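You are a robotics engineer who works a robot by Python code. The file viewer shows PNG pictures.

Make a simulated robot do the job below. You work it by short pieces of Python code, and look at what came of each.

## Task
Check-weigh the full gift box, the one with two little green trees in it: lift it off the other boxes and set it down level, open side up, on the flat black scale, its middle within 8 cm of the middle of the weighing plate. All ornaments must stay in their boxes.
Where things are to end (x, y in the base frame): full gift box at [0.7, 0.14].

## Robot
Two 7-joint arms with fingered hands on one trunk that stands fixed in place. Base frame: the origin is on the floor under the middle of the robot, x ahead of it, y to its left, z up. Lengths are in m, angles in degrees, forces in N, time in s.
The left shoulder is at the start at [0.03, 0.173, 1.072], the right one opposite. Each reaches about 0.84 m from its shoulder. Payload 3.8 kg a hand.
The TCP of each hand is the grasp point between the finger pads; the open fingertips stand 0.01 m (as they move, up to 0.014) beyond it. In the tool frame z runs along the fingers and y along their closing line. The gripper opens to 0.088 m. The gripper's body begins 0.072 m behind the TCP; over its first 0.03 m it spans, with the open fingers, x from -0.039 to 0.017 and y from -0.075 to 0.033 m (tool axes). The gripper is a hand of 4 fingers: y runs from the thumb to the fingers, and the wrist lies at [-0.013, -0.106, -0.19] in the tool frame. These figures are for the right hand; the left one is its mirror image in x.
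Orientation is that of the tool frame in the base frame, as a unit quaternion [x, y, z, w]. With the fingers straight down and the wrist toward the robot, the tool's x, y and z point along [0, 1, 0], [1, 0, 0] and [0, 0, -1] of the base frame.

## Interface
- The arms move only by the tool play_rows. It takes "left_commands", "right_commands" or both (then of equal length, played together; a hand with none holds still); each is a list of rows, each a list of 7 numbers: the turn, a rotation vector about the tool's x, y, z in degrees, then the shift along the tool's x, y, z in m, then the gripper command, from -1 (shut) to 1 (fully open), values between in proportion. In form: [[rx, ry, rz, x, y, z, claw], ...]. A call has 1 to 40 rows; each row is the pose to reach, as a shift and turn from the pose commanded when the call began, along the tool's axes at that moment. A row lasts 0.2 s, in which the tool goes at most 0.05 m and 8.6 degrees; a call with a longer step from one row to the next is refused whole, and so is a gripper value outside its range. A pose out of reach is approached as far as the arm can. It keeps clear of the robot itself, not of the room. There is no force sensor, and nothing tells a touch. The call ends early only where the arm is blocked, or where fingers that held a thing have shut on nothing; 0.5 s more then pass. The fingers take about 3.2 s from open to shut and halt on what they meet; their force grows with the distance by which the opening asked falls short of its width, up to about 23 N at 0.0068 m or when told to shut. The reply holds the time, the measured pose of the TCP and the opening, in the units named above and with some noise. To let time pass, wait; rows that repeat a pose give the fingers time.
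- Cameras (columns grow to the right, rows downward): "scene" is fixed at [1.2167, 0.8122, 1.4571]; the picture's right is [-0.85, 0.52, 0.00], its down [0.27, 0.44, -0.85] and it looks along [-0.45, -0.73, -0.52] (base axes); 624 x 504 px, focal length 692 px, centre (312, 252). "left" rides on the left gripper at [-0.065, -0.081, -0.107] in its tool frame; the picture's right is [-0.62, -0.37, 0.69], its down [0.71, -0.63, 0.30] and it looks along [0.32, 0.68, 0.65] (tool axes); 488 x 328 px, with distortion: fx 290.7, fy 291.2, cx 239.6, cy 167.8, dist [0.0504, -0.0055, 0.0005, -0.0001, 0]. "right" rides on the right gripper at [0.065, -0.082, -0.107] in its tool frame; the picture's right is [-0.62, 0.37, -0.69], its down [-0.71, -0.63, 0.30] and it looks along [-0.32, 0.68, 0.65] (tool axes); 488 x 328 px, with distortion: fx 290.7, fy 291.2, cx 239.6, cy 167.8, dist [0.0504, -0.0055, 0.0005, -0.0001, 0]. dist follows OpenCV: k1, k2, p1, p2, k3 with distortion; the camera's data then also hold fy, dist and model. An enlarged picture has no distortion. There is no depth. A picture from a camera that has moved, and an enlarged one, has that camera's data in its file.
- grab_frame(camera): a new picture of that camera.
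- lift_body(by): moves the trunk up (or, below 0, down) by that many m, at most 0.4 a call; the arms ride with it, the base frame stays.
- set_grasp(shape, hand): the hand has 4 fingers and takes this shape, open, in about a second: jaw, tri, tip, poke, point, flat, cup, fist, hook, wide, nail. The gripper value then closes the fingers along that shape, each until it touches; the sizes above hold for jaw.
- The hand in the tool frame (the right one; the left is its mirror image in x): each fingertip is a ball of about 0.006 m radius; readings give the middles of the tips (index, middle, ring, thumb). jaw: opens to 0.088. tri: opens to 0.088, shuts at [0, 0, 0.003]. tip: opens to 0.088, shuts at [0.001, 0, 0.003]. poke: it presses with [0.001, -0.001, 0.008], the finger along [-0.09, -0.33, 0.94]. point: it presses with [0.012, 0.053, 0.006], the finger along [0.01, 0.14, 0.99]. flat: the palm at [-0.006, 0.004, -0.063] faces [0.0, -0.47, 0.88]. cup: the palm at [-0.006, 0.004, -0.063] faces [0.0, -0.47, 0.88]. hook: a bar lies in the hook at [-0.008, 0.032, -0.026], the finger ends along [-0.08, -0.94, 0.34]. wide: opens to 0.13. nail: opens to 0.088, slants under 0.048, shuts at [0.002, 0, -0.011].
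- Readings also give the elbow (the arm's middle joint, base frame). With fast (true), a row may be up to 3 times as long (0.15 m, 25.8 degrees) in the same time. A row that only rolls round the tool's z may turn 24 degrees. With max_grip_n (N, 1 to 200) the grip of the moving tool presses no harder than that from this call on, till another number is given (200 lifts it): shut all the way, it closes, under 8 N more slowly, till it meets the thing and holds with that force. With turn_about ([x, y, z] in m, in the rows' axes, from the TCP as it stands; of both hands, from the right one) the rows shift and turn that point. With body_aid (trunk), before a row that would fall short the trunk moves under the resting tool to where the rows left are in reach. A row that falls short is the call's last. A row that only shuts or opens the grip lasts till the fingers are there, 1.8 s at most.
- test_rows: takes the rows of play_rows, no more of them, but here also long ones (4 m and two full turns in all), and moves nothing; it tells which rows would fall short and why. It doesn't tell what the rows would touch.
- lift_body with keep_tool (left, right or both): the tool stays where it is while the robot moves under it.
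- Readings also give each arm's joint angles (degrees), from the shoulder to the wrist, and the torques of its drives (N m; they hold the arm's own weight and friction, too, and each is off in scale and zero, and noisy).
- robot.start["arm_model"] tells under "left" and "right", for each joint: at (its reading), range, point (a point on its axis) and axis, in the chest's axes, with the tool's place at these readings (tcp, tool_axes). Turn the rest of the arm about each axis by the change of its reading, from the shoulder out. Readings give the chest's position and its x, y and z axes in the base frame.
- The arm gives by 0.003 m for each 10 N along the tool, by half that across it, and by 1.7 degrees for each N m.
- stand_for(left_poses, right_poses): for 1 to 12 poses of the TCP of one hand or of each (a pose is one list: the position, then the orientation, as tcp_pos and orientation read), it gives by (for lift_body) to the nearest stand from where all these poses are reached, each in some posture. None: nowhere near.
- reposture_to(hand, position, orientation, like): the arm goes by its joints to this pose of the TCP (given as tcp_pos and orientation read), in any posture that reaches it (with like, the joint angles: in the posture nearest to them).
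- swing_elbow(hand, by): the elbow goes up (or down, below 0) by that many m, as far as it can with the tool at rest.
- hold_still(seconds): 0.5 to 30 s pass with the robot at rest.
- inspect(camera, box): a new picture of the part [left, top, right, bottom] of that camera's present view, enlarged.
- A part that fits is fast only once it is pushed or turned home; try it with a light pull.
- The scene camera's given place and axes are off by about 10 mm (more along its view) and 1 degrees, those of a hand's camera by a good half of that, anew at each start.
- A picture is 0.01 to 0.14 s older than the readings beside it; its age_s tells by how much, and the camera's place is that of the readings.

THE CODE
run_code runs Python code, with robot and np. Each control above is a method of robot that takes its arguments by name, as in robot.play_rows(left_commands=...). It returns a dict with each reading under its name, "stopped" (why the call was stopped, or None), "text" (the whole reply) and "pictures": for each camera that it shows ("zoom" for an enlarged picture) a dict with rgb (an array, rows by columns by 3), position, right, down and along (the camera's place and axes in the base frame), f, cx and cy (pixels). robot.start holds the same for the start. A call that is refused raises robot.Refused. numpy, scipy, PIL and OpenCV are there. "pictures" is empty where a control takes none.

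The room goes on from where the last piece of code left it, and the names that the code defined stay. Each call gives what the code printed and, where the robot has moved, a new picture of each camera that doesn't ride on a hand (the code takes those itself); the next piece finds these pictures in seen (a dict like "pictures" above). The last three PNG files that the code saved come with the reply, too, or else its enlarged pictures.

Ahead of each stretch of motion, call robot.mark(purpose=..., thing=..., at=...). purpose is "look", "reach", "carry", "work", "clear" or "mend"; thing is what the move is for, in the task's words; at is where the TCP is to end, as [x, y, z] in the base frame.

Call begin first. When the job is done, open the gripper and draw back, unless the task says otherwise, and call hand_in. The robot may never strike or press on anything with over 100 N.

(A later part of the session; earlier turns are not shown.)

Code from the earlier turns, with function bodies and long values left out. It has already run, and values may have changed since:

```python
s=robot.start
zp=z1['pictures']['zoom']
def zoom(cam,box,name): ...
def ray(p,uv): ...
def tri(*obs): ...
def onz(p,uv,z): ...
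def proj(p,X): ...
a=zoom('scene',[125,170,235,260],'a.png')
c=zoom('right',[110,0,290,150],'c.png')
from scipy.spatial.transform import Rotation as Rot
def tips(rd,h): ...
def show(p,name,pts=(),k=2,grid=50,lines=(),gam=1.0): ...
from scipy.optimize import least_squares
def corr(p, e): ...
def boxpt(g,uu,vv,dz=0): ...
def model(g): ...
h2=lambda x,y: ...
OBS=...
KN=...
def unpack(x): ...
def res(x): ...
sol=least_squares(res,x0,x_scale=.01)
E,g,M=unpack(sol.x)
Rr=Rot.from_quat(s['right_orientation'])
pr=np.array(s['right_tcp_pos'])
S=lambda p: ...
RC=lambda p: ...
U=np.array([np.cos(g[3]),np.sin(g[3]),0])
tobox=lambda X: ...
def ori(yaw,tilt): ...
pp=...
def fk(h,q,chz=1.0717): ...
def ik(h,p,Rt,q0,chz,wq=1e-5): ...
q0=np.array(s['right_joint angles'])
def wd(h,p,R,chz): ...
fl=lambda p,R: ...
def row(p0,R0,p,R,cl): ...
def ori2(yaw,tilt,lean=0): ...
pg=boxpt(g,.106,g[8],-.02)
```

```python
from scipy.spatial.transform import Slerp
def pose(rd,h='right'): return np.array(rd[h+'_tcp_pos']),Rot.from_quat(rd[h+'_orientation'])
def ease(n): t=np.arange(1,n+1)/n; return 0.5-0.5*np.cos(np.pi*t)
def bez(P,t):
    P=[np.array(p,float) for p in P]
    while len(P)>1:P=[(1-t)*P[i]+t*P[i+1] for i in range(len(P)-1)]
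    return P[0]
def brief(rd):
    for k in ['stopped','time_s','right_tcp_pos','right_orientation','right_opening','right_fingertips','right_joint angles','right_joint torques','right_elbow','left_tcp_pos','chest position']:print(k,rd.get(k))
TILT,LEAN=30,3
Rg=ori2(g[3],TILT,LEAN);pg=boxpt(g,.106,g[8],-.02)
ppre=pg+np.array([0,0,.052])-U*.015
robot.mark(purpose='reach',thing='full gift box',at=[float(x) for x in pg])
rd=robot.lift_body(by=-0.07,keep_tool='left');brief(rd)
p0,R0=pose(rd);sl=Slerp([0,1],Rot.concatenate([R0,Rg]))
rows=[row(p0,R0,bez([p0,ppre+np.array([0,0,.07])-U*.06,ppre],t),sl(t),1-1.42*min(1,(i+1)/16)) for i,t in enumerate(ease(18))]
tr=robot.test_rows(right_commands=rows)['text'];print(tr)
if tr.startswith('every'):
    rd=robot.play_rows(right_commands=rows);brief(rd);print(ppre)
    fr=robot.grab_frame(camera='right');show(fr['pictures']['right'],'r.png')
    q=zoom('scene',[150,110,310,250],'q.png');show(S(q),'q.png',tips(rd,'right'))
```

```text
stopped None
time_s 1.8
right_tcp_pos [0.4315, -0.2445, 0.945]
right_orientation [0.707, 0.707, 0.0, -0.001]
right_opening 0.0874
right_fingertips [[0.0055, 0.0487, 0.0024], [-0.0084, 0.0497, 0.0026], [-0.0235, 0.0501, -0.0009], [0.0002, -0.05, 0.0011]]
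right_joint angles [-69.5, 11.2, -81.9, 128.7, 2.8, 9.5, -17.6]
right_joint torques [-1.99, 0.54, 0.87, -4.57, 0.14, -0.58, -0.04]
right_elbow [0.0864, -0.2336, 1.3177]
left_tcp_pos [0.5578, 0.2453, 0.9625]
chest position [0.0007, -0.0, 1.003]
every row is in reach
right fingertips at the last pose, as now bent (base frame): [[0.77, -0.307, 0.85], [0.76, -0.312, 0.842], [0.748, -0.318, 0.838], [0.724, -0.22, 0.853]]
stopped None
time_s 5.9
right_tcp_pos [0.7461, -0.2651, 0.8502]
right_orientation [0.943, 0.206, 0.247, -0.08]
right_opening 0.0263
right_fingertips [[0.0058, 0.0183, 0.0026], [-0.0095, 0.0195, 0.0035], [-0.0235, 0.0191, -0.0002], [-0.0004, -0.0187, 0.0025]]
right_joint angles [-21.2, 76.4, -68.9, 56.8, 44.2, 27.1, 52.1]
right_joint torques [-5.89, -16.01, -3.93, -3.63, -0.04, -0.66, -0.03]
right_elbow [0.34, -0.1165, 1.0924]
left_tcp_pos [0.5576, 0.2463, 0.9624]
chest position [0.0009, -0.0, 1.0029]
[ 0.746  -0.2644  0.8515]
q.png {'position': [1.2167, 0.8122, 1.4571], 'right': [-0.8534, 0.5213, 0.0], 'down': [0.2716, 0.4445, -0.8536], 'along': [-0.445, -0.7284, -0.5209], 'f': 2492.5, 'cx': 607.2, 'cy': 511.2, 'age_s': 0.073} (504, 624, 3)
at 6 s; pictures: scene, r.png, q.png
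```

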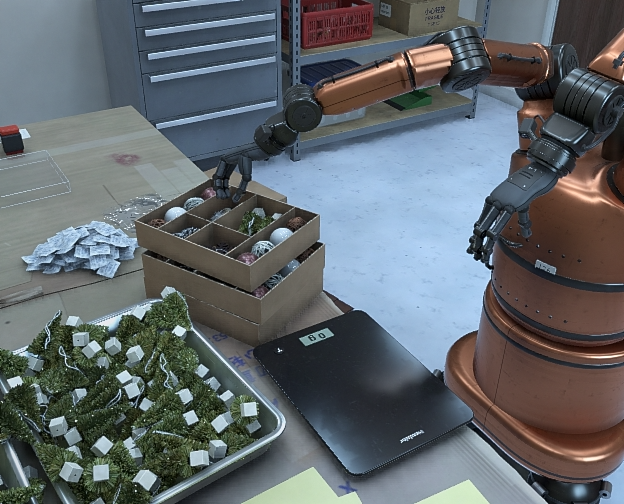

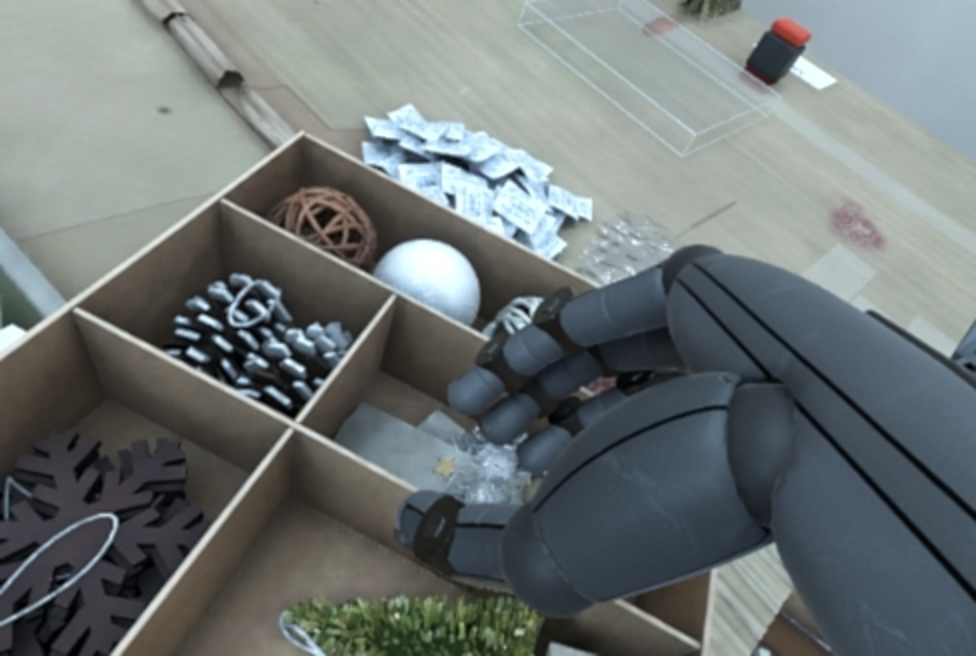

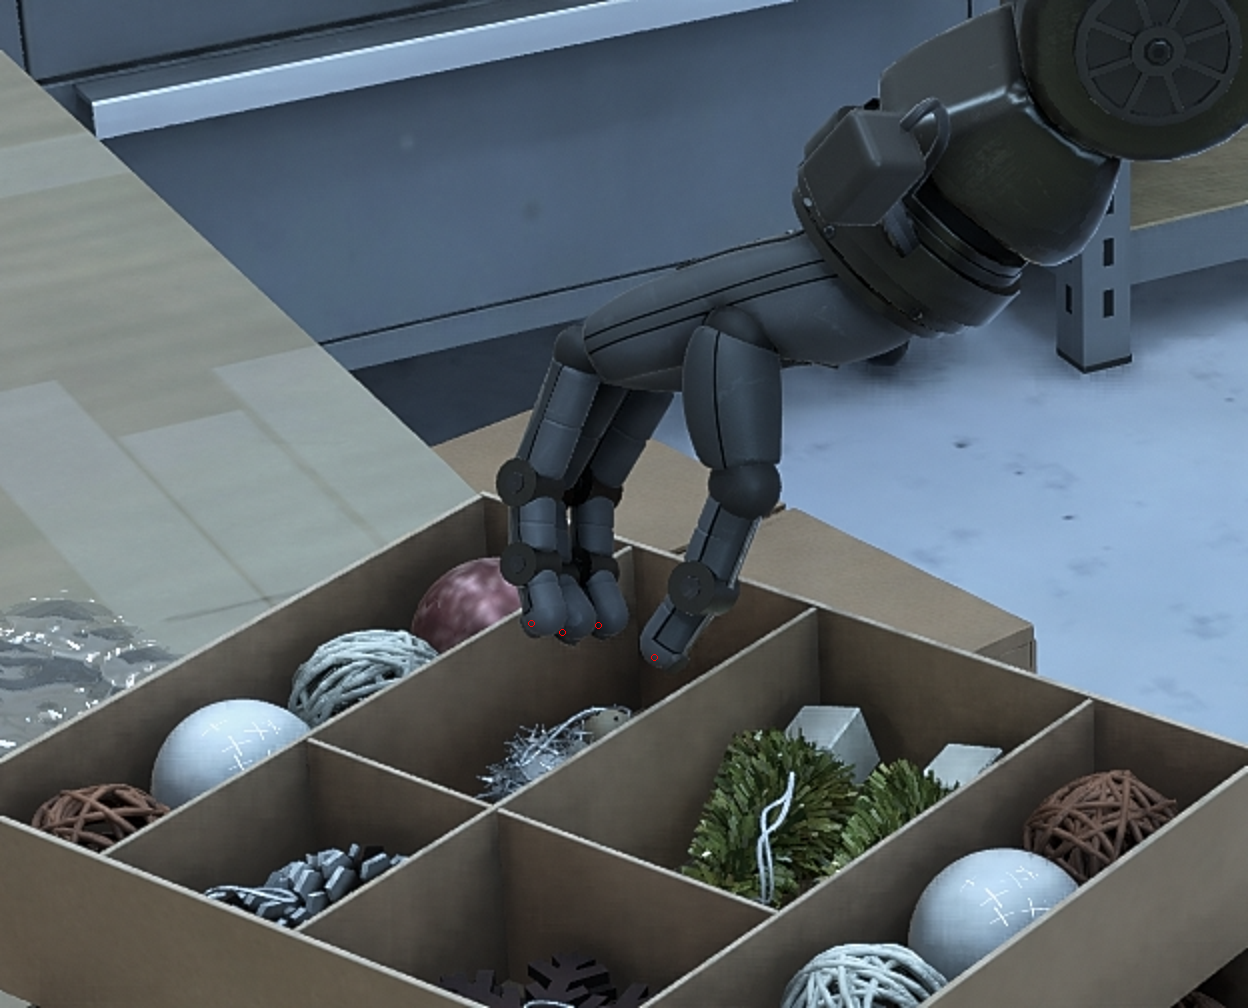

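```python
w=zoom('right',[10,50,330,328],'w.png')
M=model(g)
LN=[('A','B'),('B','C'),('C','D'),('D','A'),('d1n','d1f'),('d2n','d2f'),('d3n','d3f'),('x1','x3')]
show(RC(w),'w.png',list(tips(rd,'right'))+[M[k] for k in ['D','d3f','d2f','x2','x3','x2f','d2n']])
show(RC(w),'w0.png')
```

```text
w.png {'position': [0.7161, -0.1952, 0.9791], 'right': [-0.6335, -0.7238, 0.2735], 'down': [-0.7054, 0.3951, -0.5884], 'along': [0.3179, -0.5657, -0.7609], 'f': 347.9, 'cx': 295.3, 'cy': 139.2, 'age_s': 0.041} (327, 488, 3)
at 6 s; pictures: w.png, w0.png
```

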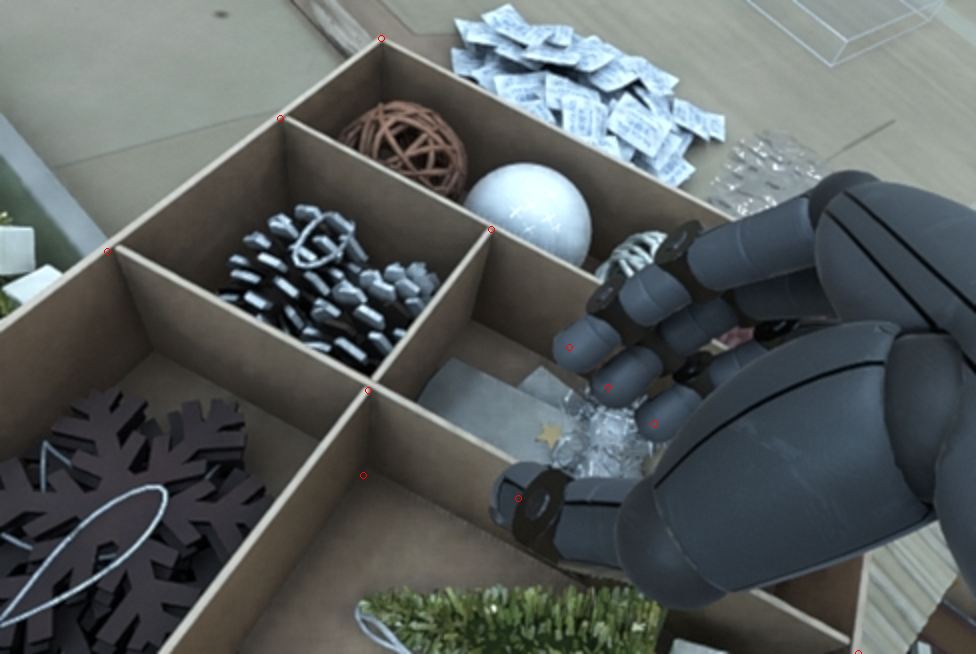

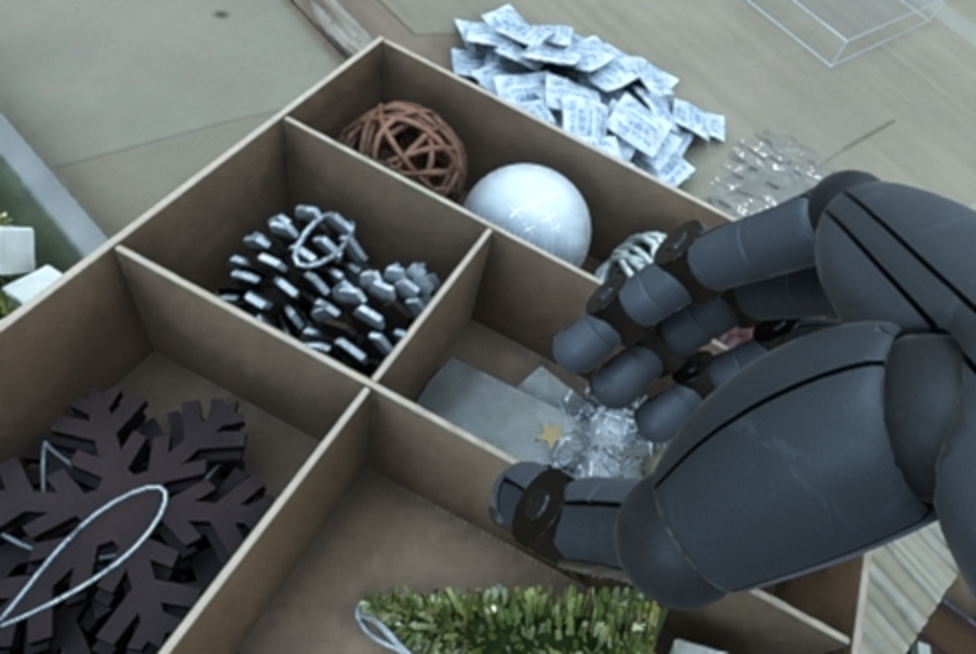

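```python
for k,uv in dict(D=(381,38),d3f=(283,116),d2f=(114,245),x2=(371,383),x3=(492,226),x2f=(365,467),d2n=(855,643)).items(): OBS.append(('r',w,k,h2(*uv),0.8))
KN+=[('r',w,X,h2(*uv),2) for X,uv in zip(tips(rd,'right'),[(574,351),(611,385),(657,419),(517,499)])]
KN+=[('s',q,X,h2(*uv),3) for X,uv in zip(tips(rd,'right'),[(541,617),(571,621),(606,617),(663,647)])]
sol=least_squares(res,sol.x,x_scale=.01);E,g,M=unpack(sol.x);print(np.sqrt(np.mean(sol.fun**2)),g,E)
U=np.array([np.cos(g[3]),np.sin(g[3]),0]);V=np.array([U[1],-U[0],0]);B0=g[:3].copy()
print([tobox(X) for X in tips(rd,'right')])
for n,uv in [('star',(550,434)),('tinsel',(605,440)),('tinselL',(560,450)),('skirt',(452,358)),('tree tip',(362,603)),('tree edge',(480,588))]:
    print(n,[tobox(onz(RC(w),h2(*uv),g[2]-d)) for d in (.025,.035,.045)])
X,e=tri((RC(w),h2(610,430)),(S(a),(520,258)));print(tobox(X),e)
w2=zoom('right',[190,190,290,270],'w2.png')
```

```text
0.6959758686388808 [ 0.6003 -0.1677  0.818   0.4395  0.2153  0.2756  0.0548  0.0572  0.1516
  0.2178  0.1379] {'s': array([-0.0151, -0.0013, -0.0102,  0.0027, -0.006 , -0.006 ]), 'r': array([ 0.0012,  0.0084,  0.0089,  0.0012, -0.0034, -0.0031]), 'l': array([ 0.0038, -0.0025, -0.0023, -0.0009, -0.0035,  0.0052])}
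[array([0.0969, 0.1684, 0.032 ]), array([0.0841, 0.1693, 0.0235]), array([0.0701, 0.1687, 0.0197]), array([0.0913, 0.1313, 0.0308])]
star [array([ 0.0911,  0.1762, -0.025 ]), array([ 0.0909,  0.1815, -0.035 ]), array([ 0.0908,  0.1868, -0.045 ])]
tinsel [array([ 0.0751,  0.1832, -0.025 ]), array([ 0.0742,  0.1889, -0.035 ]), array([ 0.0732,  0.1946, -0.045 ])]
tinselL [array([ 0.0862,  0.1731, -0.025 ]), array([ 0.0858,  0.1782, -0.035 ]), array([ 0.0855,  0.1834, -0.045 ])]
skirt [array([ 0.129 ,  0.1834, -0.025 ]), array([ 0.1308,  0.1891, -0.035 ]), array([ 0.1327,  0.1948, -0.045 ])]
tree tip [array([ 0.1131,  0.1121, -0.025 ]), array([ 0.1141,  0.1141, -0.035 ]), array([ 0.1152,  0.1161, -0.045 ])]
tree edge [array([ 0.0891,  0.1281, -0.025 ]), array([ 0.0888,  0.1309, -0.035 ]), array([ 0.0886,  0.1337, -0.045 ])]
[ 0.0752  0.1924 -0.0303] [np.float64(0.0020003710796899507), np.float64(0.0020003710796899655)]
w2.png {'position': [0.7161, -0.1952, 0.9791], 'right': [-0.6335, -0.7238, 0.2735], 'down': [-0.7054, 0.3951, -0.5884], 'along': [0.3179, -0.5657, -0.7609], 'f': 1200.2, 'cx': 242.2, 'cy': -91.3, 'age_s': 0.041} (327, 488, 3)
at 6 s; pictures: w2.png
```

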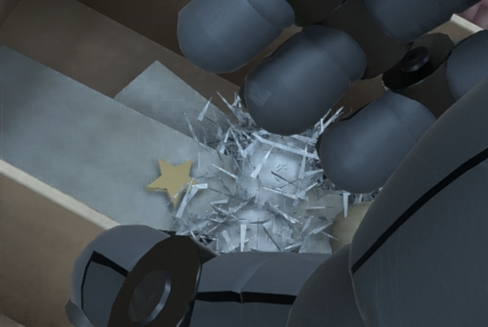

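```python
Rg=ori2(g[3],TILT,LEAN);pg=boxpt(g,.108,g[8],-.018)
robot.mark(purpose='reach',thing='full gift box',at=[float(x) for x in pg])
# base: mean of the readings at rest
ps=[pose(x) for x in (rd,fr) if 'right_tcp_pos' in x];p0=np.mean([x[0] for x in ps],0);R0=ps[-1][1]
sl=Slerp([0,1],Rot.concatenate([R0,Rg]))
rows=[row(p0,R0,bez([p0,pg+np.array([0,0,.025]),pg],t),sl(t),-.42-.17*min(1,(i+1)/5)) for i,t in enumerate(ease(8))]
rows+=[row(p0,R0,pg,Rg,-1)]
rd=robot.play_rows(right_commands=rows);brief(rd);print(pg,[tobox(X) for X in tips(rd,'right')])
w3=zoom('right',[0,0,488,328],'w3.png');show(RC(w3),'w3.png',[M[k] for k in ['D','d3f','d2f','x2','x3','x2f','d2n']])
q=zoom('scene',[120,130,340,340],'q.png');show(S(q),'q.png',[M[k] for k in ['A','B','C','D','Ab','Bb','Db']])
```

```text
stopped None
time_s 10.0
right_tcp_pos [0.7617, -0.2583, 0.8022]
right_orientation [0.944, 0.202, 0.248, -0.082]
right_opening 0.0
right_fingertips [[0.002, 0.0029, 0.0032], [-0.0092, 0.0038, 0.0022], [-0.0227, 0.0039, 0.001], [-0.0008, -0.0055, 0.0024]]
right_joint angles [-16.2, 83.8, -69.9, 47.4, 44.1, 27.4, 58.7]
right_joint torques [-6.67, -18.38, -3.65, -3.28, 0.04, -0.85, -0.01]
right_elbow [0.3483, -0.1236, 1.0448]
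left_tcp_pos [0.5577, 0.2463, 0.9624]
chest position [0.001, -0.0, 1.0029]
[ 0.7626 -0.259   0.8   ] [array([ 0.1108,  0.1534, -0.0177]), array([ 0.1006,  0.154 , -0.0225]), array([ 0.0884,  0.1538, -0.0282]), array([ 0.108 ,  0.145 , -0.0179])]
w3.png {'position': [0.7324, -0.1908, 0.9307], 'right': [-0.639, -0.7212, 0.2672], 'down': [-0.7009, 0.403, -0.5885], 'along': [0.3168, -0.5634, -0.763], 'f': 295.0, 'cx': 239.7, 'cy': 167.4, 'age_s': 0.033} (327, 488, 3)
q.png {'position': [1.2167, 0.8122, 1.4571], 'right': [-0.8534, 0.5213, 0.0], 'down': [0.2716, 0.4445, -0.8536], 'along': [-0.445, -0.7284, -0.5209], 'f': 1661.7, 'cx': 508.8, 'cy': 292.8, 'age_s': 0.032} (504, 624, 3)
at 10 s; pictures: scene, w3.png, q.png
```

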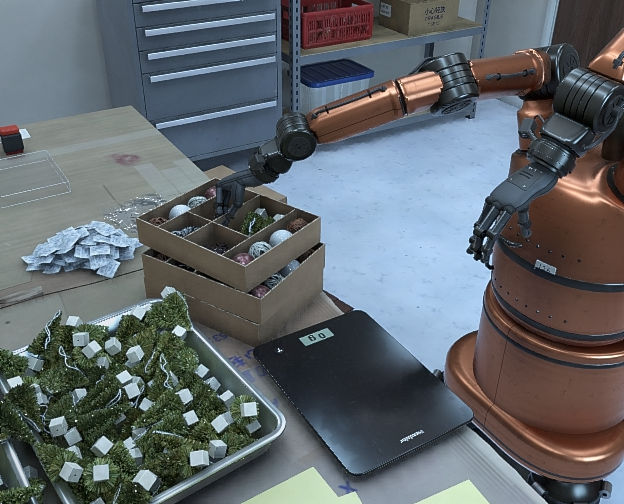

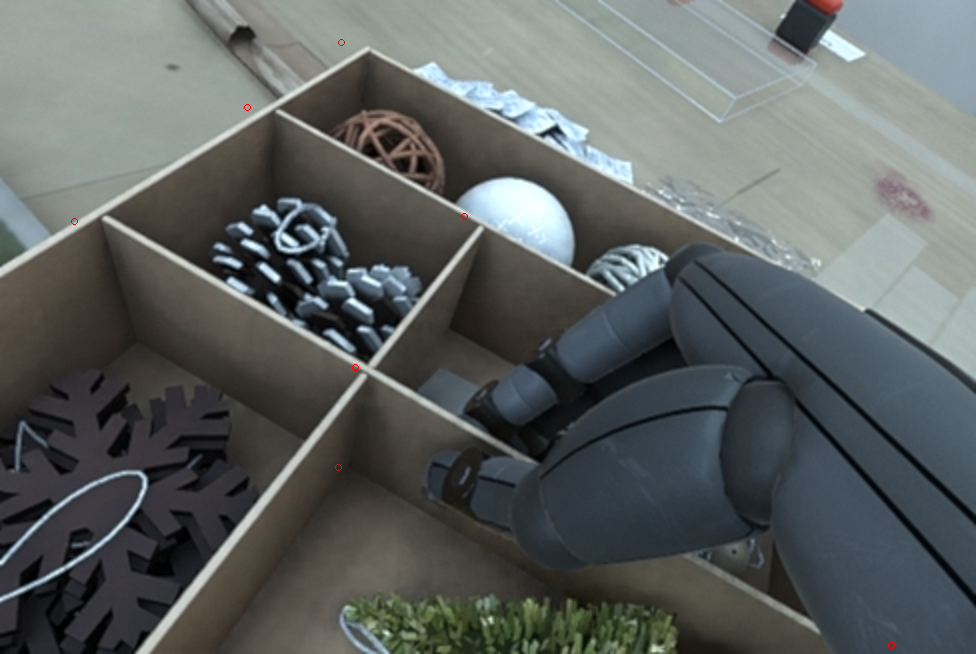

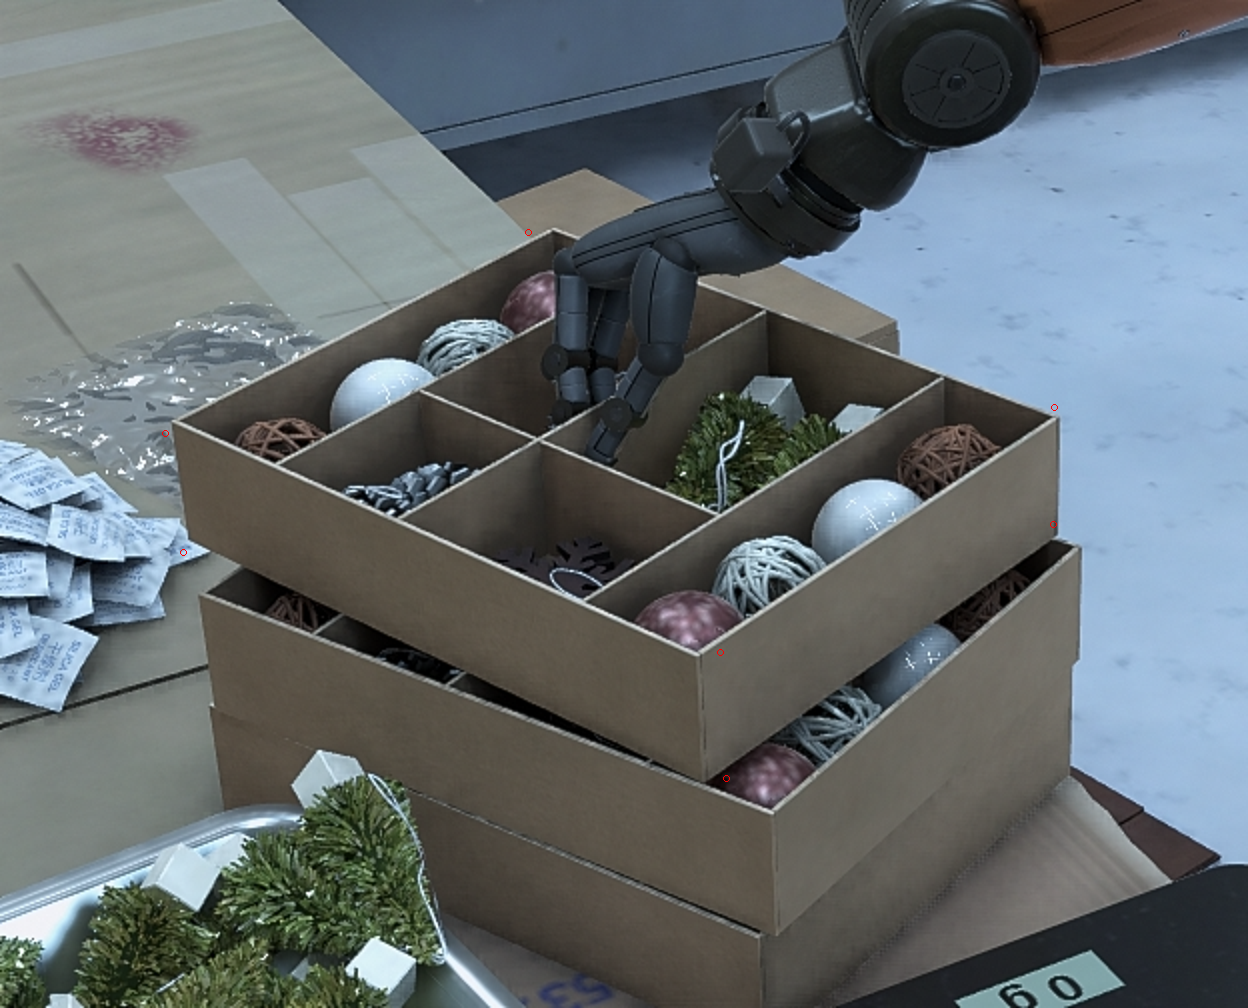

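```python
# box frame: origin at middle of the rim, x=u, y=-v, z up
Cc=boxpt(g,g[4]/2,g[5]/2);Rb0=Rot.from_euler('z',g[3]);ML={k:Rb0.inv().apply(X-Cc) for k,X in model(g).items()}
def boxpose(obs,x0):
    def f(x):
        R=Rot.from_euler('ZYX',x[3:],degrees=True)
        return np.concatenate([proj(p,x[:3]+R.apply(ML[k]))-h2(*uv) for p,d in obs for k,uv in d.items()])
    r=least_squares(f,x0);print('rim middle',r.x[:3],'yaw,pitch,roll',r.x[3:],'rms',np.sqrt(np.mean(r.fun**2)));return r.x
xb=boxpose([(S(q),dict(A=(700,655),B=(1059,418),C=(555,229),D=(172,423),Ab=(706,782),Bb=(1057,536),Db=(188,541),x2=(537,440),x1=(719,514),x3=(420,391),d1n=(943,378),d2n=(765,310))),(RC(w3),dict(D=(367,47),d3f=(273,108),d2f=(102,215),x2=(367,369),x3=(483,224)))],np.r_[Cc,25,0,0]);print(Cc)
pgr,Rgr=pose(rd)
robot.mark(purpose='carry',thing='full gift box',at=[0.695,0.132,0.71])
plift=pg+np.array([-.005,0,.05])
rows=[row(pg,Rg,bez([pg,pg+[0,0,.03],plift],t),Rg,-1) for t in ease(9)]
rd=robot.play_rows(right_commands=rows);brief(rd)
w3=zoom('right',[0,0,488,328],'w3.png');show(RC(w3),'w3.png')
q=zoom('scene',[120,110,340,320],'q.png');show(S(q),'q.png')
```

```text
rim middle [ 0.755  -0.2471  0.8175] yaw,pitch,roll [22.2057 -0.0444  0.0203] rms 0.5967502383791099
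[ 0.7564 -0.2466  0.818 ]
stopped None
time_s 12.5
right_tcp_pos [0.7562, -0.2601, 0.851]
right_orientation [0.944, 0.202, 0.247, -0.082]
right_opening 0.0
right_fingertips [[0.0052, 0.0039, 0.0028], [-0.0095, 0.0032, 0.0015], [-0.0235, 0.0025, -0.0007], [0.0015, -0.0052, 0.0018]]
right_joint angles [-19.8, 79.1, -72.1, 51.1, 45.5, 30.7, 55.4]
right_joint torques [-6.53, -17.68, -4.37, -3.95, 0.0, -0.82, 0.08]
right_elbow [0.3412, -0.1195, 1.0733]
left_tcp_pos [0.5577, 0.2462, 0.9623]
chest position [0.0009, 0.0002, 1.0013]
w3.png {'position': [0.7254, -0.191, 0.9811], 'right': [-0.639, -0.721, 0.268], 'down': [-0.7021, 0.4042, -0.5863], 'along': [0.3143, -0.5629, -0.7644], 'f': 295.0, 'cx': 239.7, 'cy': 167.4, 'age_s': 0.047} (327, 488, 3)
q.png {'position': [1.2167, 0.8122, 1.4571], 'right': [-0.8534, 0.5213, 0.0], 'down': [0.2716, 0.4445, -0.8536], 'along': [-0.445, -0.7284, -0.5209], 'f': 1661.7, 'cx': 508.8, 'cy': 340.8, 'age_s': 0.046} (504, 624, 3)
at 12 s; pictures: scene, w3.png, q.png
```

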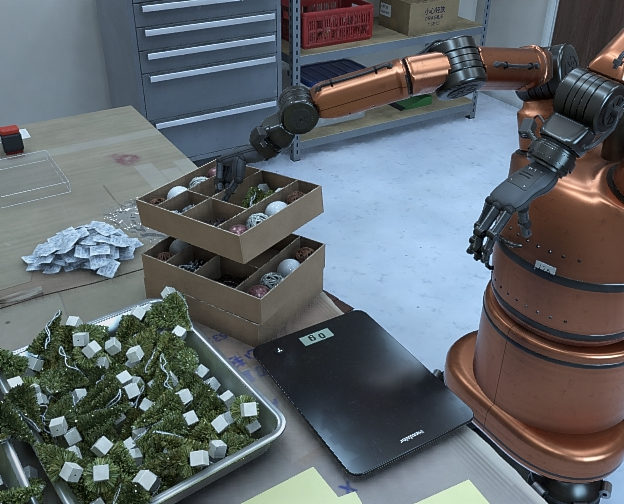

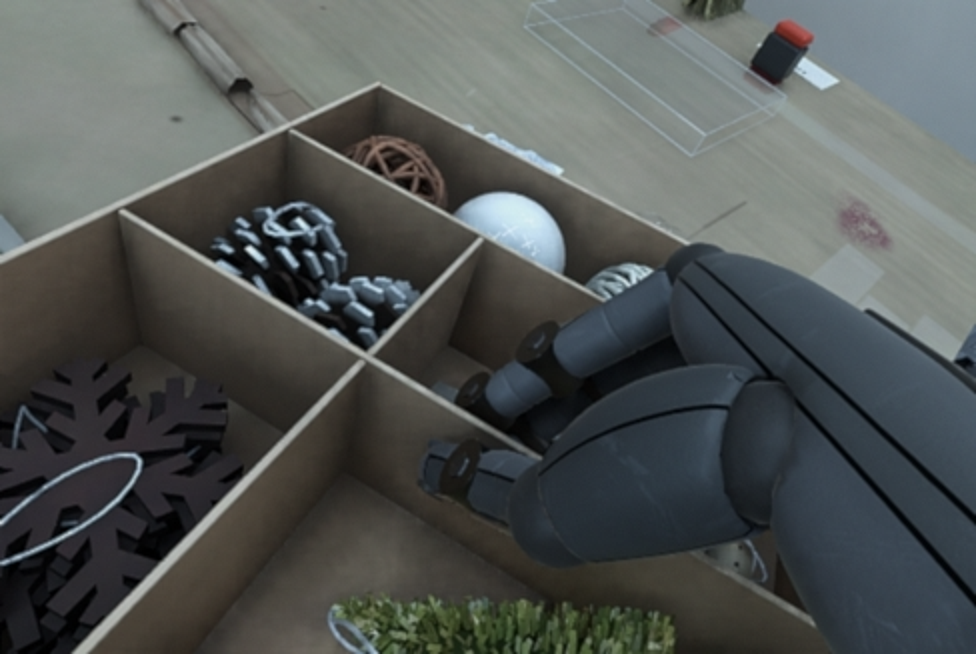

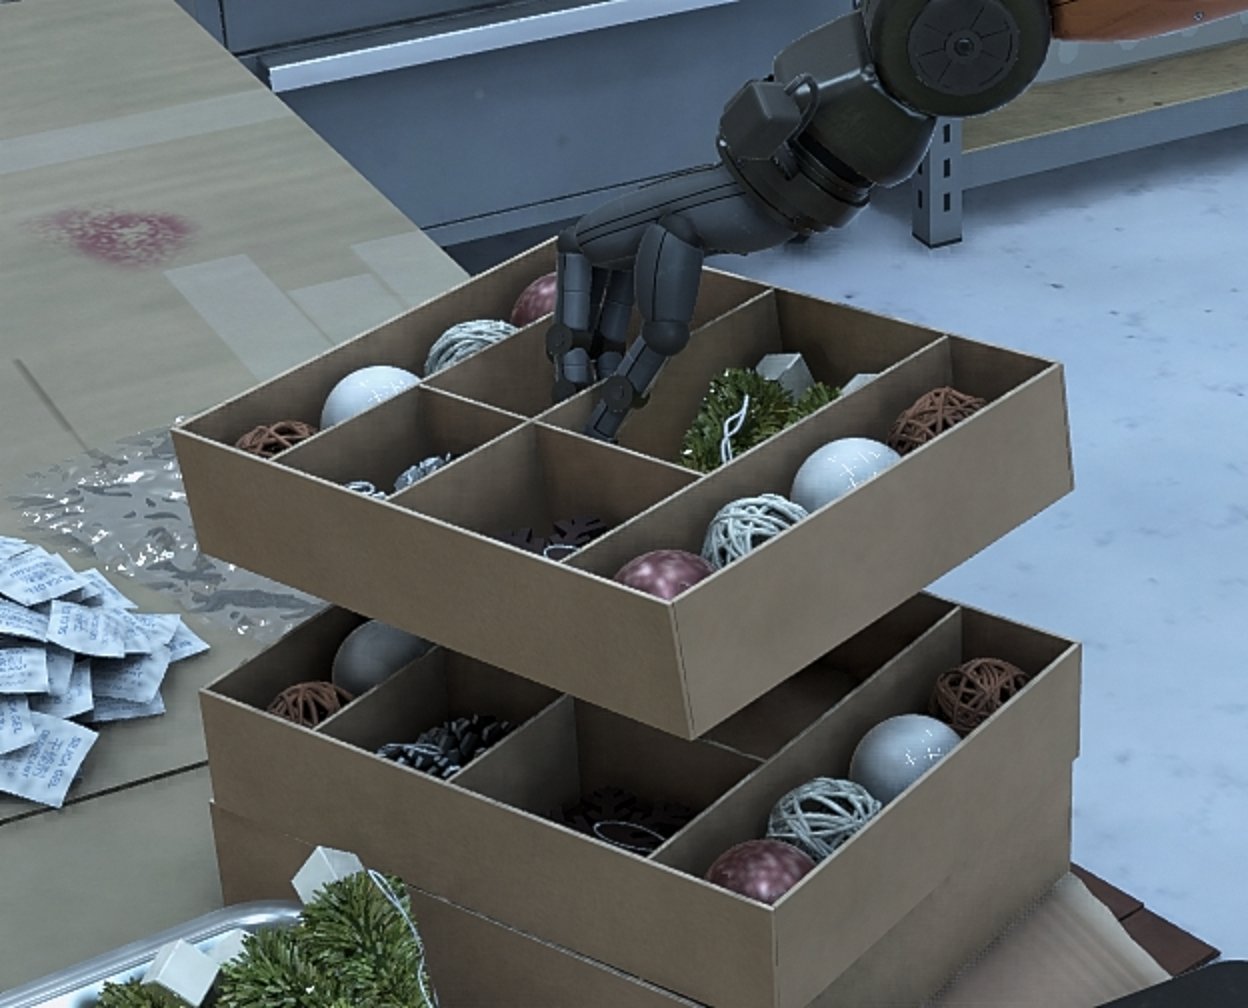

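```python
xb=boxpose([(S(q),dict(A=(671,603),B=(1062,363),D=(171,429),Ab=(692,740),Bb=(1074,487),Db=(200,551),x2=(530,420),x1=(706,476),x3=(417,383),d1n=(947,335),d2n=(774,287))),(RC(w3),dict(D=(378,83),d3f=(287,126),d2f=(118,208),x2=(366,357),x3=(483,235)))],xb)
pl,Rl=pose(rd);Rb=Rot.from_euler('ZYX',xb[3:],degrees=True)
Rtb=Rl.inv()*Rb;ptb=Rl.inv().apply(xb[:3]-pl)
print('tcp in box',Rb.inv().apply(pl-xb[:3]))
corn=np.array([[sx*g[4]/2,sy*g[5]/2,z] for z in (-g[6],0) for sx in(1,-1) for sy in (1,-1)])
print(xb[:3]+Rb.apply(corn))
def tool_for(c,R):
    Rt=R*Rtb.inv();return np.array(c)-Rt.apply(ptb),Rt
zt=np.mean([M[k][2] for k in ['disp1','disp2','disp3','disp4','logo']]);print('scale top',zt,'T',M['T'],'table',g[2]-3*g[6])
for yaw in (90,85,80,70):
    for cxy in [(.7,.14),(.69,.135),(.68,.13)]:
        p_,R_=tool_for([*cxy,zt+g[6]],Rot.from_euler('z',yaw,degrees=True));print(yaw,cxy,p_,round(wd('right',p_,R_,1.002),3))
```

```text
rim middle [ 0.7527 -0.249   0.8689] yaw,pitch,roll [19.7716  2.444   5.4299] rms 0.7776527277745089
tcp in box [ 0.0003 -0.0133 -0.0167]
[[ 0.8041 -0.0793  0.8228]
 [ 0.8958 -0.3378  0.7968]
 [ 0.6016 -0.152   0.832 ]
 [ 0.6934 -0.4106  0.8059]
 [ 0.808  -0.0834  0.8774]
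 [ 0.8998 -0.3419  0.8513]
 [ 0.6056 -0.1561  0.8865]
 [ 0.6973 -0.4147  0.8605]]
scale top 0.6693799458472419 T [ 0.7778 -0.0121  0.671 ] table 0.653469317111918
90 (0.7, 0.14) [0.7133 0.1403 0.7075] 0.629
90 (0.69, 0.135) [0.7033 0.1353 0.7075] 0.619
90 (0.68, 0.13) [0.6933 0.1303 0.7075] 0.608
85 (0.7, 0.14) [0.7132 0.1392 0.7075] 0.623
85 (0.69, 0.135) [0.7032 0.1342 0.7075] 0.612
85 (0.68, 0.13) [0.6932 0.1292 0.7075] 0.601
80 (0.7, 0.14) [0.7131 0.138  0.7075] 0.617
80 (0.69, 0.135) [0.7031 0.133  0.7075] 0.606
80 (0.68, 0.13) [0.6931 0.128  0.7075] 0.595
70 (0.7, 0.14) [0.7126 0.1358 0.7075] 0.609
70 (0.69, 0.135) [0.7026 0.1308 0.7075] 0.598
70 (0.68, 0.13) [0.6926 0.1258 0.7075] 0.588
at 12 s; pictures: none, as the robot has not moved
```

```python
cend=np.array([.687,.134,zt+g[6]+.014]);Rend=Rot.from_euler('z',89,degrees=True)
CP=[xb[:3],[.725,-.13,.875],[.685,.06,.875],[.684,.134,.885],[.687,.134,.83],cend]
tt=np.linspace(0,1,400);PP=np.array([bez(CP,t) for t in tt]);sarc=np.r_[0,np.cumsum(np.linalg.norm(np.diff(PP,axis=0),axis=1))];print(sarc[-1]);sarc/=sarc[-1]
sm=lambda x:(lambda y:y*y*(3-2*y))(np.clip(x,0,1))
U2=M['A2']-M['B2'];U2[2]=0;U2/=np.linalg.norm(U2);V2=np.array([U2[1],-U2[0],0])
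grid=np.array([[x,y,z] for x in np.linspace(-g[4]/2,g[4]/2,15) for y in np.linspace(-g[5]/2,g[5]/2,19) for z in (-g[6],0)])
def dstack(X):
    a_=(X-M['B2'])@U2;b_=(X-M['B2'])@V2
    return np.sqrt(np.maximum(0,np.maximum(-a_,a_-g[4]))**2+np.maximum(0,np.maximum(-b_,b_-g[5]))**2+np.maximum(0,X[:,2]-.765)**2).min()
ltips=tips(rd,'left');lp,lR=pose(rd,'left');lcam=lp+lR.apply([-.065,-.081,-.107])
rows=[];N=34
for sv in ease(N):
    t=np.interp(sv,sarc,tt);c_=bez(CP,t)
    k=1-sm(sv/.3);yy=np.sin(np.pi/2*min(1,sv/.9))
    R_=Rot.from_euler('ZYX',[xb[3]+(89-xb[3])*yy**1.3,xb[4]*k,xb[5]*k],degrees=True)
    p_,Rt=tool_for(c_,R_);rows.append(row(pl,Rl,p_,Rt,-1));X=c_+R_.apply(grid);rc=p_+Rt.apply([.065,-.082,-.107])
    print(c_,round(R_.as_euler('ZYX',degrees=True)[0],1),'wd',round(wd('right',p_,Rt,1.002),3),'stack',round(dstack(X),3),'maxx',round(X[:,0].max(),3),'left',round(min(np.linalg.norm(X-l_,axis=1).min() for l_ in ltips),3),round(min(np.linalg.norm(rc-l_) for l_ in [*ltips,lcam]),3))
print(robot.test_rows(right_commands=rows)['text'])
```

```text
0.4832527261922448
[ 0.7524 -0.248   0.869 ] 19.8 wd 0.59 stack 0.035 maxx 0.9 left 0.38 0.447
[ 0.7518 -0.245   0.8691] 20.1 wd 0.589 stack 0.035 maxx 0.899 left 0.377 0.444
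[ 0.7506 -0.24    0.8694] 20.6 wd 0.587 stack 0.034 maxx 0.899 left 0.372 0.439
[ 0.749  -0.2331  0.8697] 21.5 wd 0.585 stack 0.035 maxx 0.899 left 0.364 0.432
[ 0.747  -0.2244  0.87  ] 22.9 wd 0.581 stack 0.034 maxx 0.899 left 0.355 0.423
[ 0.7446 -0.2138  0.8705] 24.7 wd 0.577 stack 0.036 maxx 0.899 left 0.343 0.412
[ 0.7419 -0.2015  0.8709] 27.0 wd 0.572 stack 0.038 maxx 0.9 left 0.328 0.399
[ 0.7388 -0.1875  0.8714] 29.8 wd 0.567 stack 0.041 maxx 0.9 left 0.311 0.385
[ 0.7355 -0.1721  0.8718] 33.1 wd 0.561 stack 0.045 maxx 0.901 left 0.291 0.369
[ 0.7319 -0.1553  0.8723] 36.8 wd 0.555 stack 0.048 maxx 0.901 left 0.27 0.353
[ 0.7281 -0.1373  0.8727] 40.9 wd 0.551 stack 0.051 maxx 0.9 left 0.248 0.336
[ 0.7242 -0.1182  0.8731] 45.4 wd 0.547 stack 0.053 maxx 0.898 left 0.226 0.32
[ 0.7202 -0.0982  0.8734] 50.0 wd 0.546 stack 0.054 maxx 0.895 left 0.204 0.303
[ 0.7162 -0.0774  0.8737] 54.8 wd 0.546 stack 0.054 maxx 0.891 left 0.183 0.287
[ 0.7121 -0.0561  0.8737] 59.6 wd 0.548 stack 0.054 maxx 0.885 left 0.164 0.271
[ 0.7082 -0.0343  0.8735] 64.3 wd 0.55 stack 0.054 maxx 0.879 left 0.148 0.254
[ 0.7043 -0.0124  0.873 ] 68.7 wd 0.554 stack 0.053 maxx 0.872 left 0.134 0.237
[0.7007 0.0096 0.872 ] 72.9 wd 0.558 stack 0.052 maxx 0.864 left 0.124 0.22
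[0.6972 0.0313 0.8703] 76.6 wd 0.563 stack 0.05 maxx 0.856 left 0.116 0.202
[0.6941 0.0527 0.8675] 79.8 wd 0.569 stack 0.048 maxx 0.849 left 0.111 0.185
[0.6914 0.0732 0.8631] 82.6 wd 0.575 stack 0.044 maxx 0.842 left 0.107 0.167
[0.6891 0.0923 0.8563] 84.8 wd 0.581 stack 0.045 maxx 0.836 left 0.108 0.151
[0.6876 0.1087 0.846 ] 86.5 wd 0.586 stack 0.052 maxx 0.832 left 0.115 0.137
[0.6868 0.1206 0.8321] 87.7 wd 0.592 stack 0.06 maxx 0.829 left 0.128 0.128
[0.6866 0.1276 0.8165] 88.5 wd 0.596 stack 0.067 maxx 0.827 left 0.143 0.126
[0.6866 0.1311 0.8011] 88.9 wd 0.599 stack 0.072 maxx 0.826 left 0.159 0.129
[0.6867 0.1328 0.787 ] 89.0 wd 0.602 stack 0.074 maxx 0.826 left 0.173 0.134
[0.6868 0.1336 0.7744] 89.0 wd 0.604 stack 0.074 maxx 0.826 left 0.185 0.14
[0.6869 0.1339 0.7635] 89.0 wd 0.606 stack 0.075 maxx 0.827 left 0.196 0.147
[0.687  0.134  0.7545] 89.0 wd 0.608 stack 0.075 maxx 0.827 left 0.205 0.152
[0.687  0.134  0.7474] 89.0 wd 0.609 stack 0.075 maxx 0.827 left 0.212 0.157
[0.687  0.134  0.7423] 89.0 wd 0.61 stack 0.075 maxx 0.827 left 0.217 0.161
[0.687  0.134  0.7392] 89.0 wd 0.611 stack 0.075 maxx 0.827 left 0.221 0.163
[0.687  0.134  0.7382] 89.0 wd 0.611 stack 0.075 maxx 0.827 left 0.222 0.164
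every row is in reach
right fingertips at the last pose, as now bent (base frame): [[0.704, 0.141, 0.722], [0.704, 0.128, 0.715], [0.704, 0.115, 0.71], [0.695, 0.137, 0.72]]
at 12 s; pictures: scene
```

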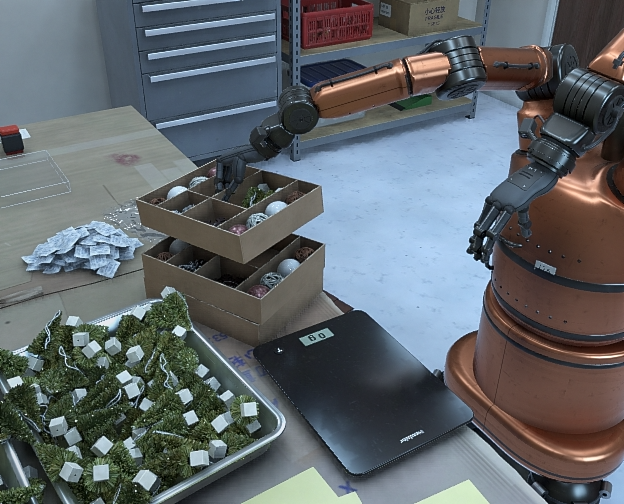

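```python
Xt,e=tri((S(zp),(157,333)),(RC(c),h2(653,183)));print('highest tray tree',Xt,e)
if Xt[2]<0.79:
    robot.mark(purpose='carry',thing='full gift box',at=[0.70,0.134,0.707])
    rd=robot.play_rows(right_commands=rows);brief(rd)
    w3=zoom('right',[0,0,488,328],'w3.png');show(RC(w3),'w3.png',[cend+Rend.apply(ML[k]) for k in ['D','d3f','d2f','x2','x3']])
    wl=zoom('left',[0,0,488,328],'wl.png');show(corr(wl,E['l']),'wl.png',[cend+Rend.apply(ML[k]) for k in ['A','B','C','D','Ab','Db']])
    q=zoom('scene',[225,250,495,490],'q.png');show(S(q),'q.png',[cend+Rend.apply(ML[k]) for k in ['A','B','C','D','Ab','Cb','Db']])
```

```text
highest tray tree [ 0.9285 -0.1723  0.7803] [np.float64(0.029820809254313404), np.float64(0.029820809254313137)]
stopped None
time_s 19.7
right_tcp_pos [0.699, 0.1363, 0.7216]
right_orientation [0.647, 0.711, 0.202, -0.187]
right_opening 0.0
right_fingertips [[0.004, 0.0029, 0.0028], [-0.009, 0.0049, 0.0023], [-0.0226, 0.003, -0.0002], [-0.0001, -0.0046, 0.0013]]
right_joint angles [-14.4, 90.1, -3.6, 36.9, 25.7, 15.1, -8.2]
right_joint torques [-6.4, -19.32, 1.25, -5.7, 0.24, -0.48, 0.08]
right_elbow [0.3443, -0.0883, 0.9936]
left_tcp_pos [0.5577, 0.2464, 0.9623]
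chest position [0.0009, 0.0003, 1.0013]
w3.png {'position': [0.6125, 0.1259, 0.842], 'right': [0.4257, -0.8616, 0.2763], 'down': [-0.5643, -0.4915, -0.6634], 'along': [0.7074, 0.1266, -0.6955], 'f': 295.0, 'cx': 239.7, 'cy': 167.4, 'age_s': 0.02} (327, 488, 3)
wl.png {'position': [0.4761, 0.18, 1.0688], 'right': [-0.3683, -0.6205, -0.6923], 'down': [-0.6305, 0.7139, -0.3046], 'along': [0.6833, 0.3244, -0.6542], 'f': 295.0, 'cx': 239.7, 'cy': 167.4, 'age_s': 0.029} (327, 488, 3)
q.png {'position': [1.2167, 0.8122, 1.4571], 'right': [-0.8534, 0.5213, 0.0], 'down': [0.2716, 0.4445, -0.8536], 'along': [-0.445, -0.7284, -0.5209], 'f': 1454.0, 'cx': 211.2, 'cy': 4.2, 'age_s': 0.085} (504, 624, 3)
at 20 s; pictures: scene, w3.png, wl.png, q.png
```

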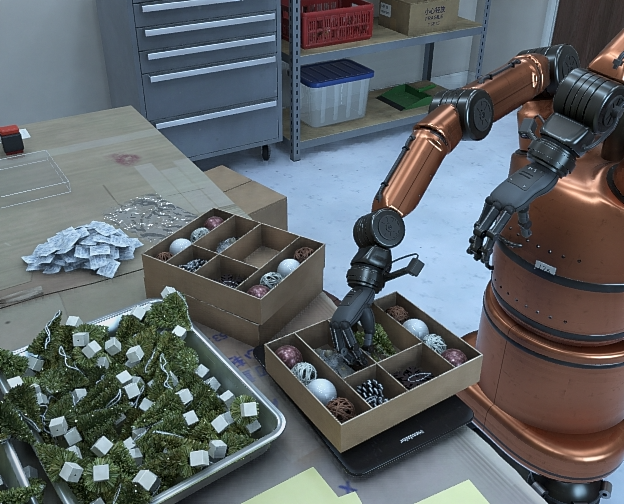

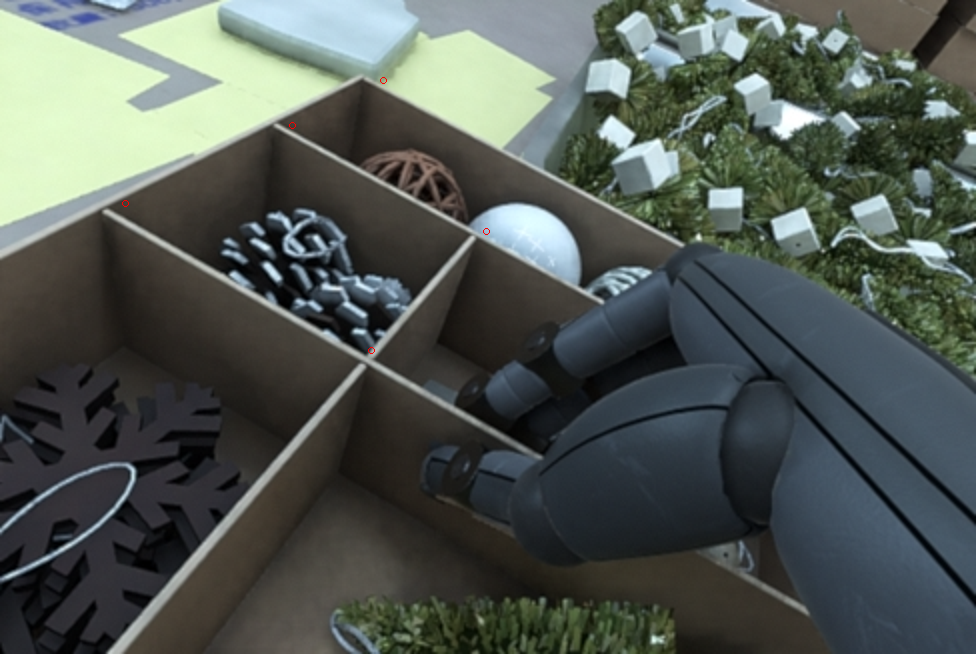

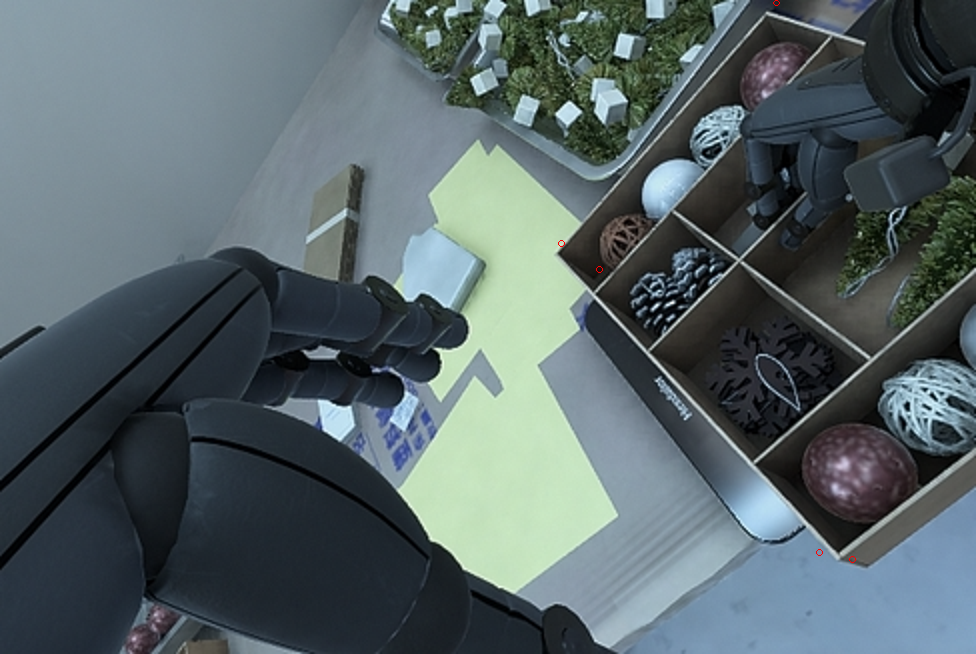

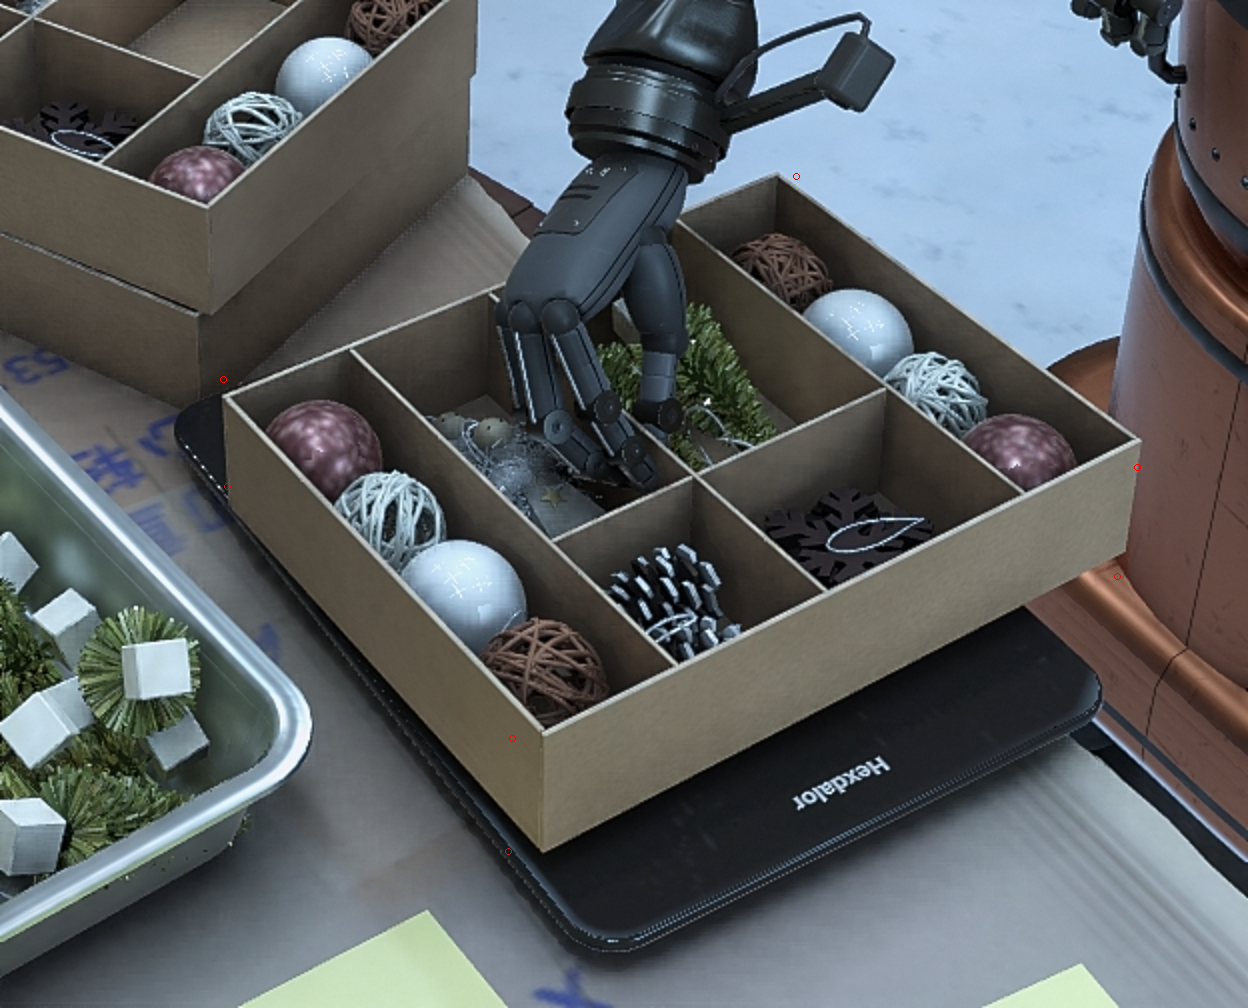

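```python
LC=lambda p:corr(p,E['l'])
o1=(S(q),dict(A=(1141,440),B=(778,173),C=(223,396),D=(542,735),Ab=(1123,552),Cb=(230,506),Db=(543,853),x2=(696,474),x1=(887,387),x3=(551,539),d1f=(1026,494),d2f=(827,592),d3f=(679,667),d3n=(349,347)))
o2=(RC(w3),dict(D=(361,75),d3f=(272,123),d2f=(102,209),x2=(367,360),x3=(475,234)))
o3=(LC(wl),dict(D=(557,255),C=(768,12),A=(840,559),x2=(738,260),d2f=(648,351),d1f=(754,464),x1=(871,358),x3=(672,210)))
for o in (o1,o2,o3):boxpose([o],np.r_[cend,89,0,0])
xb=boxpose([o1,o2,o3],np.r_[cend,89,0,0])
pl,Rl=pose(rd);Rb=Rot.from_euler('ZYX',xb[3:],degrees=True)
Rtb=Rl.inv()*Rb;ptb=Rl.inv().apply(xb[:3]-pl)
print('tcp in box',Rb.inv().apply(pl-xb[:3]));print(xb[:3]+Rb.apply(corn[:4]))
```

```text
rim middle [0.6857 0.1342 0.74  ] yaw,pitch,roll [92.0832 -1.4695  0.1403] rms 0.499760525925125
rim middle [0.6855 0.1325 0.7369] yaw,pitch,roll [92.1068 -2.1032  0.4165] rms 0.1511132279592184
rim middle [0.6834 0.1345 0.743 ] yaw,pitch,roll [91.851  -1.2513  1.1608] rms 0.3715972719572676
rim middle [0.6848 0.1331 0.7386] yaw,pitch,roll [91.831  -1.4106  0.4603] rms 0.9405791332116539
tcp in box [ 0.0023 -0.0144 -0.017 ]
[[0.5432 0.2376 0.6876]
 [0.8186 0.2464 0.6854]
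 [0.5501 0.0225 0.6823]
 [0.8255 0.0313 0.6801]]
at 20 s; pictures: none, as the robot has not moved
```

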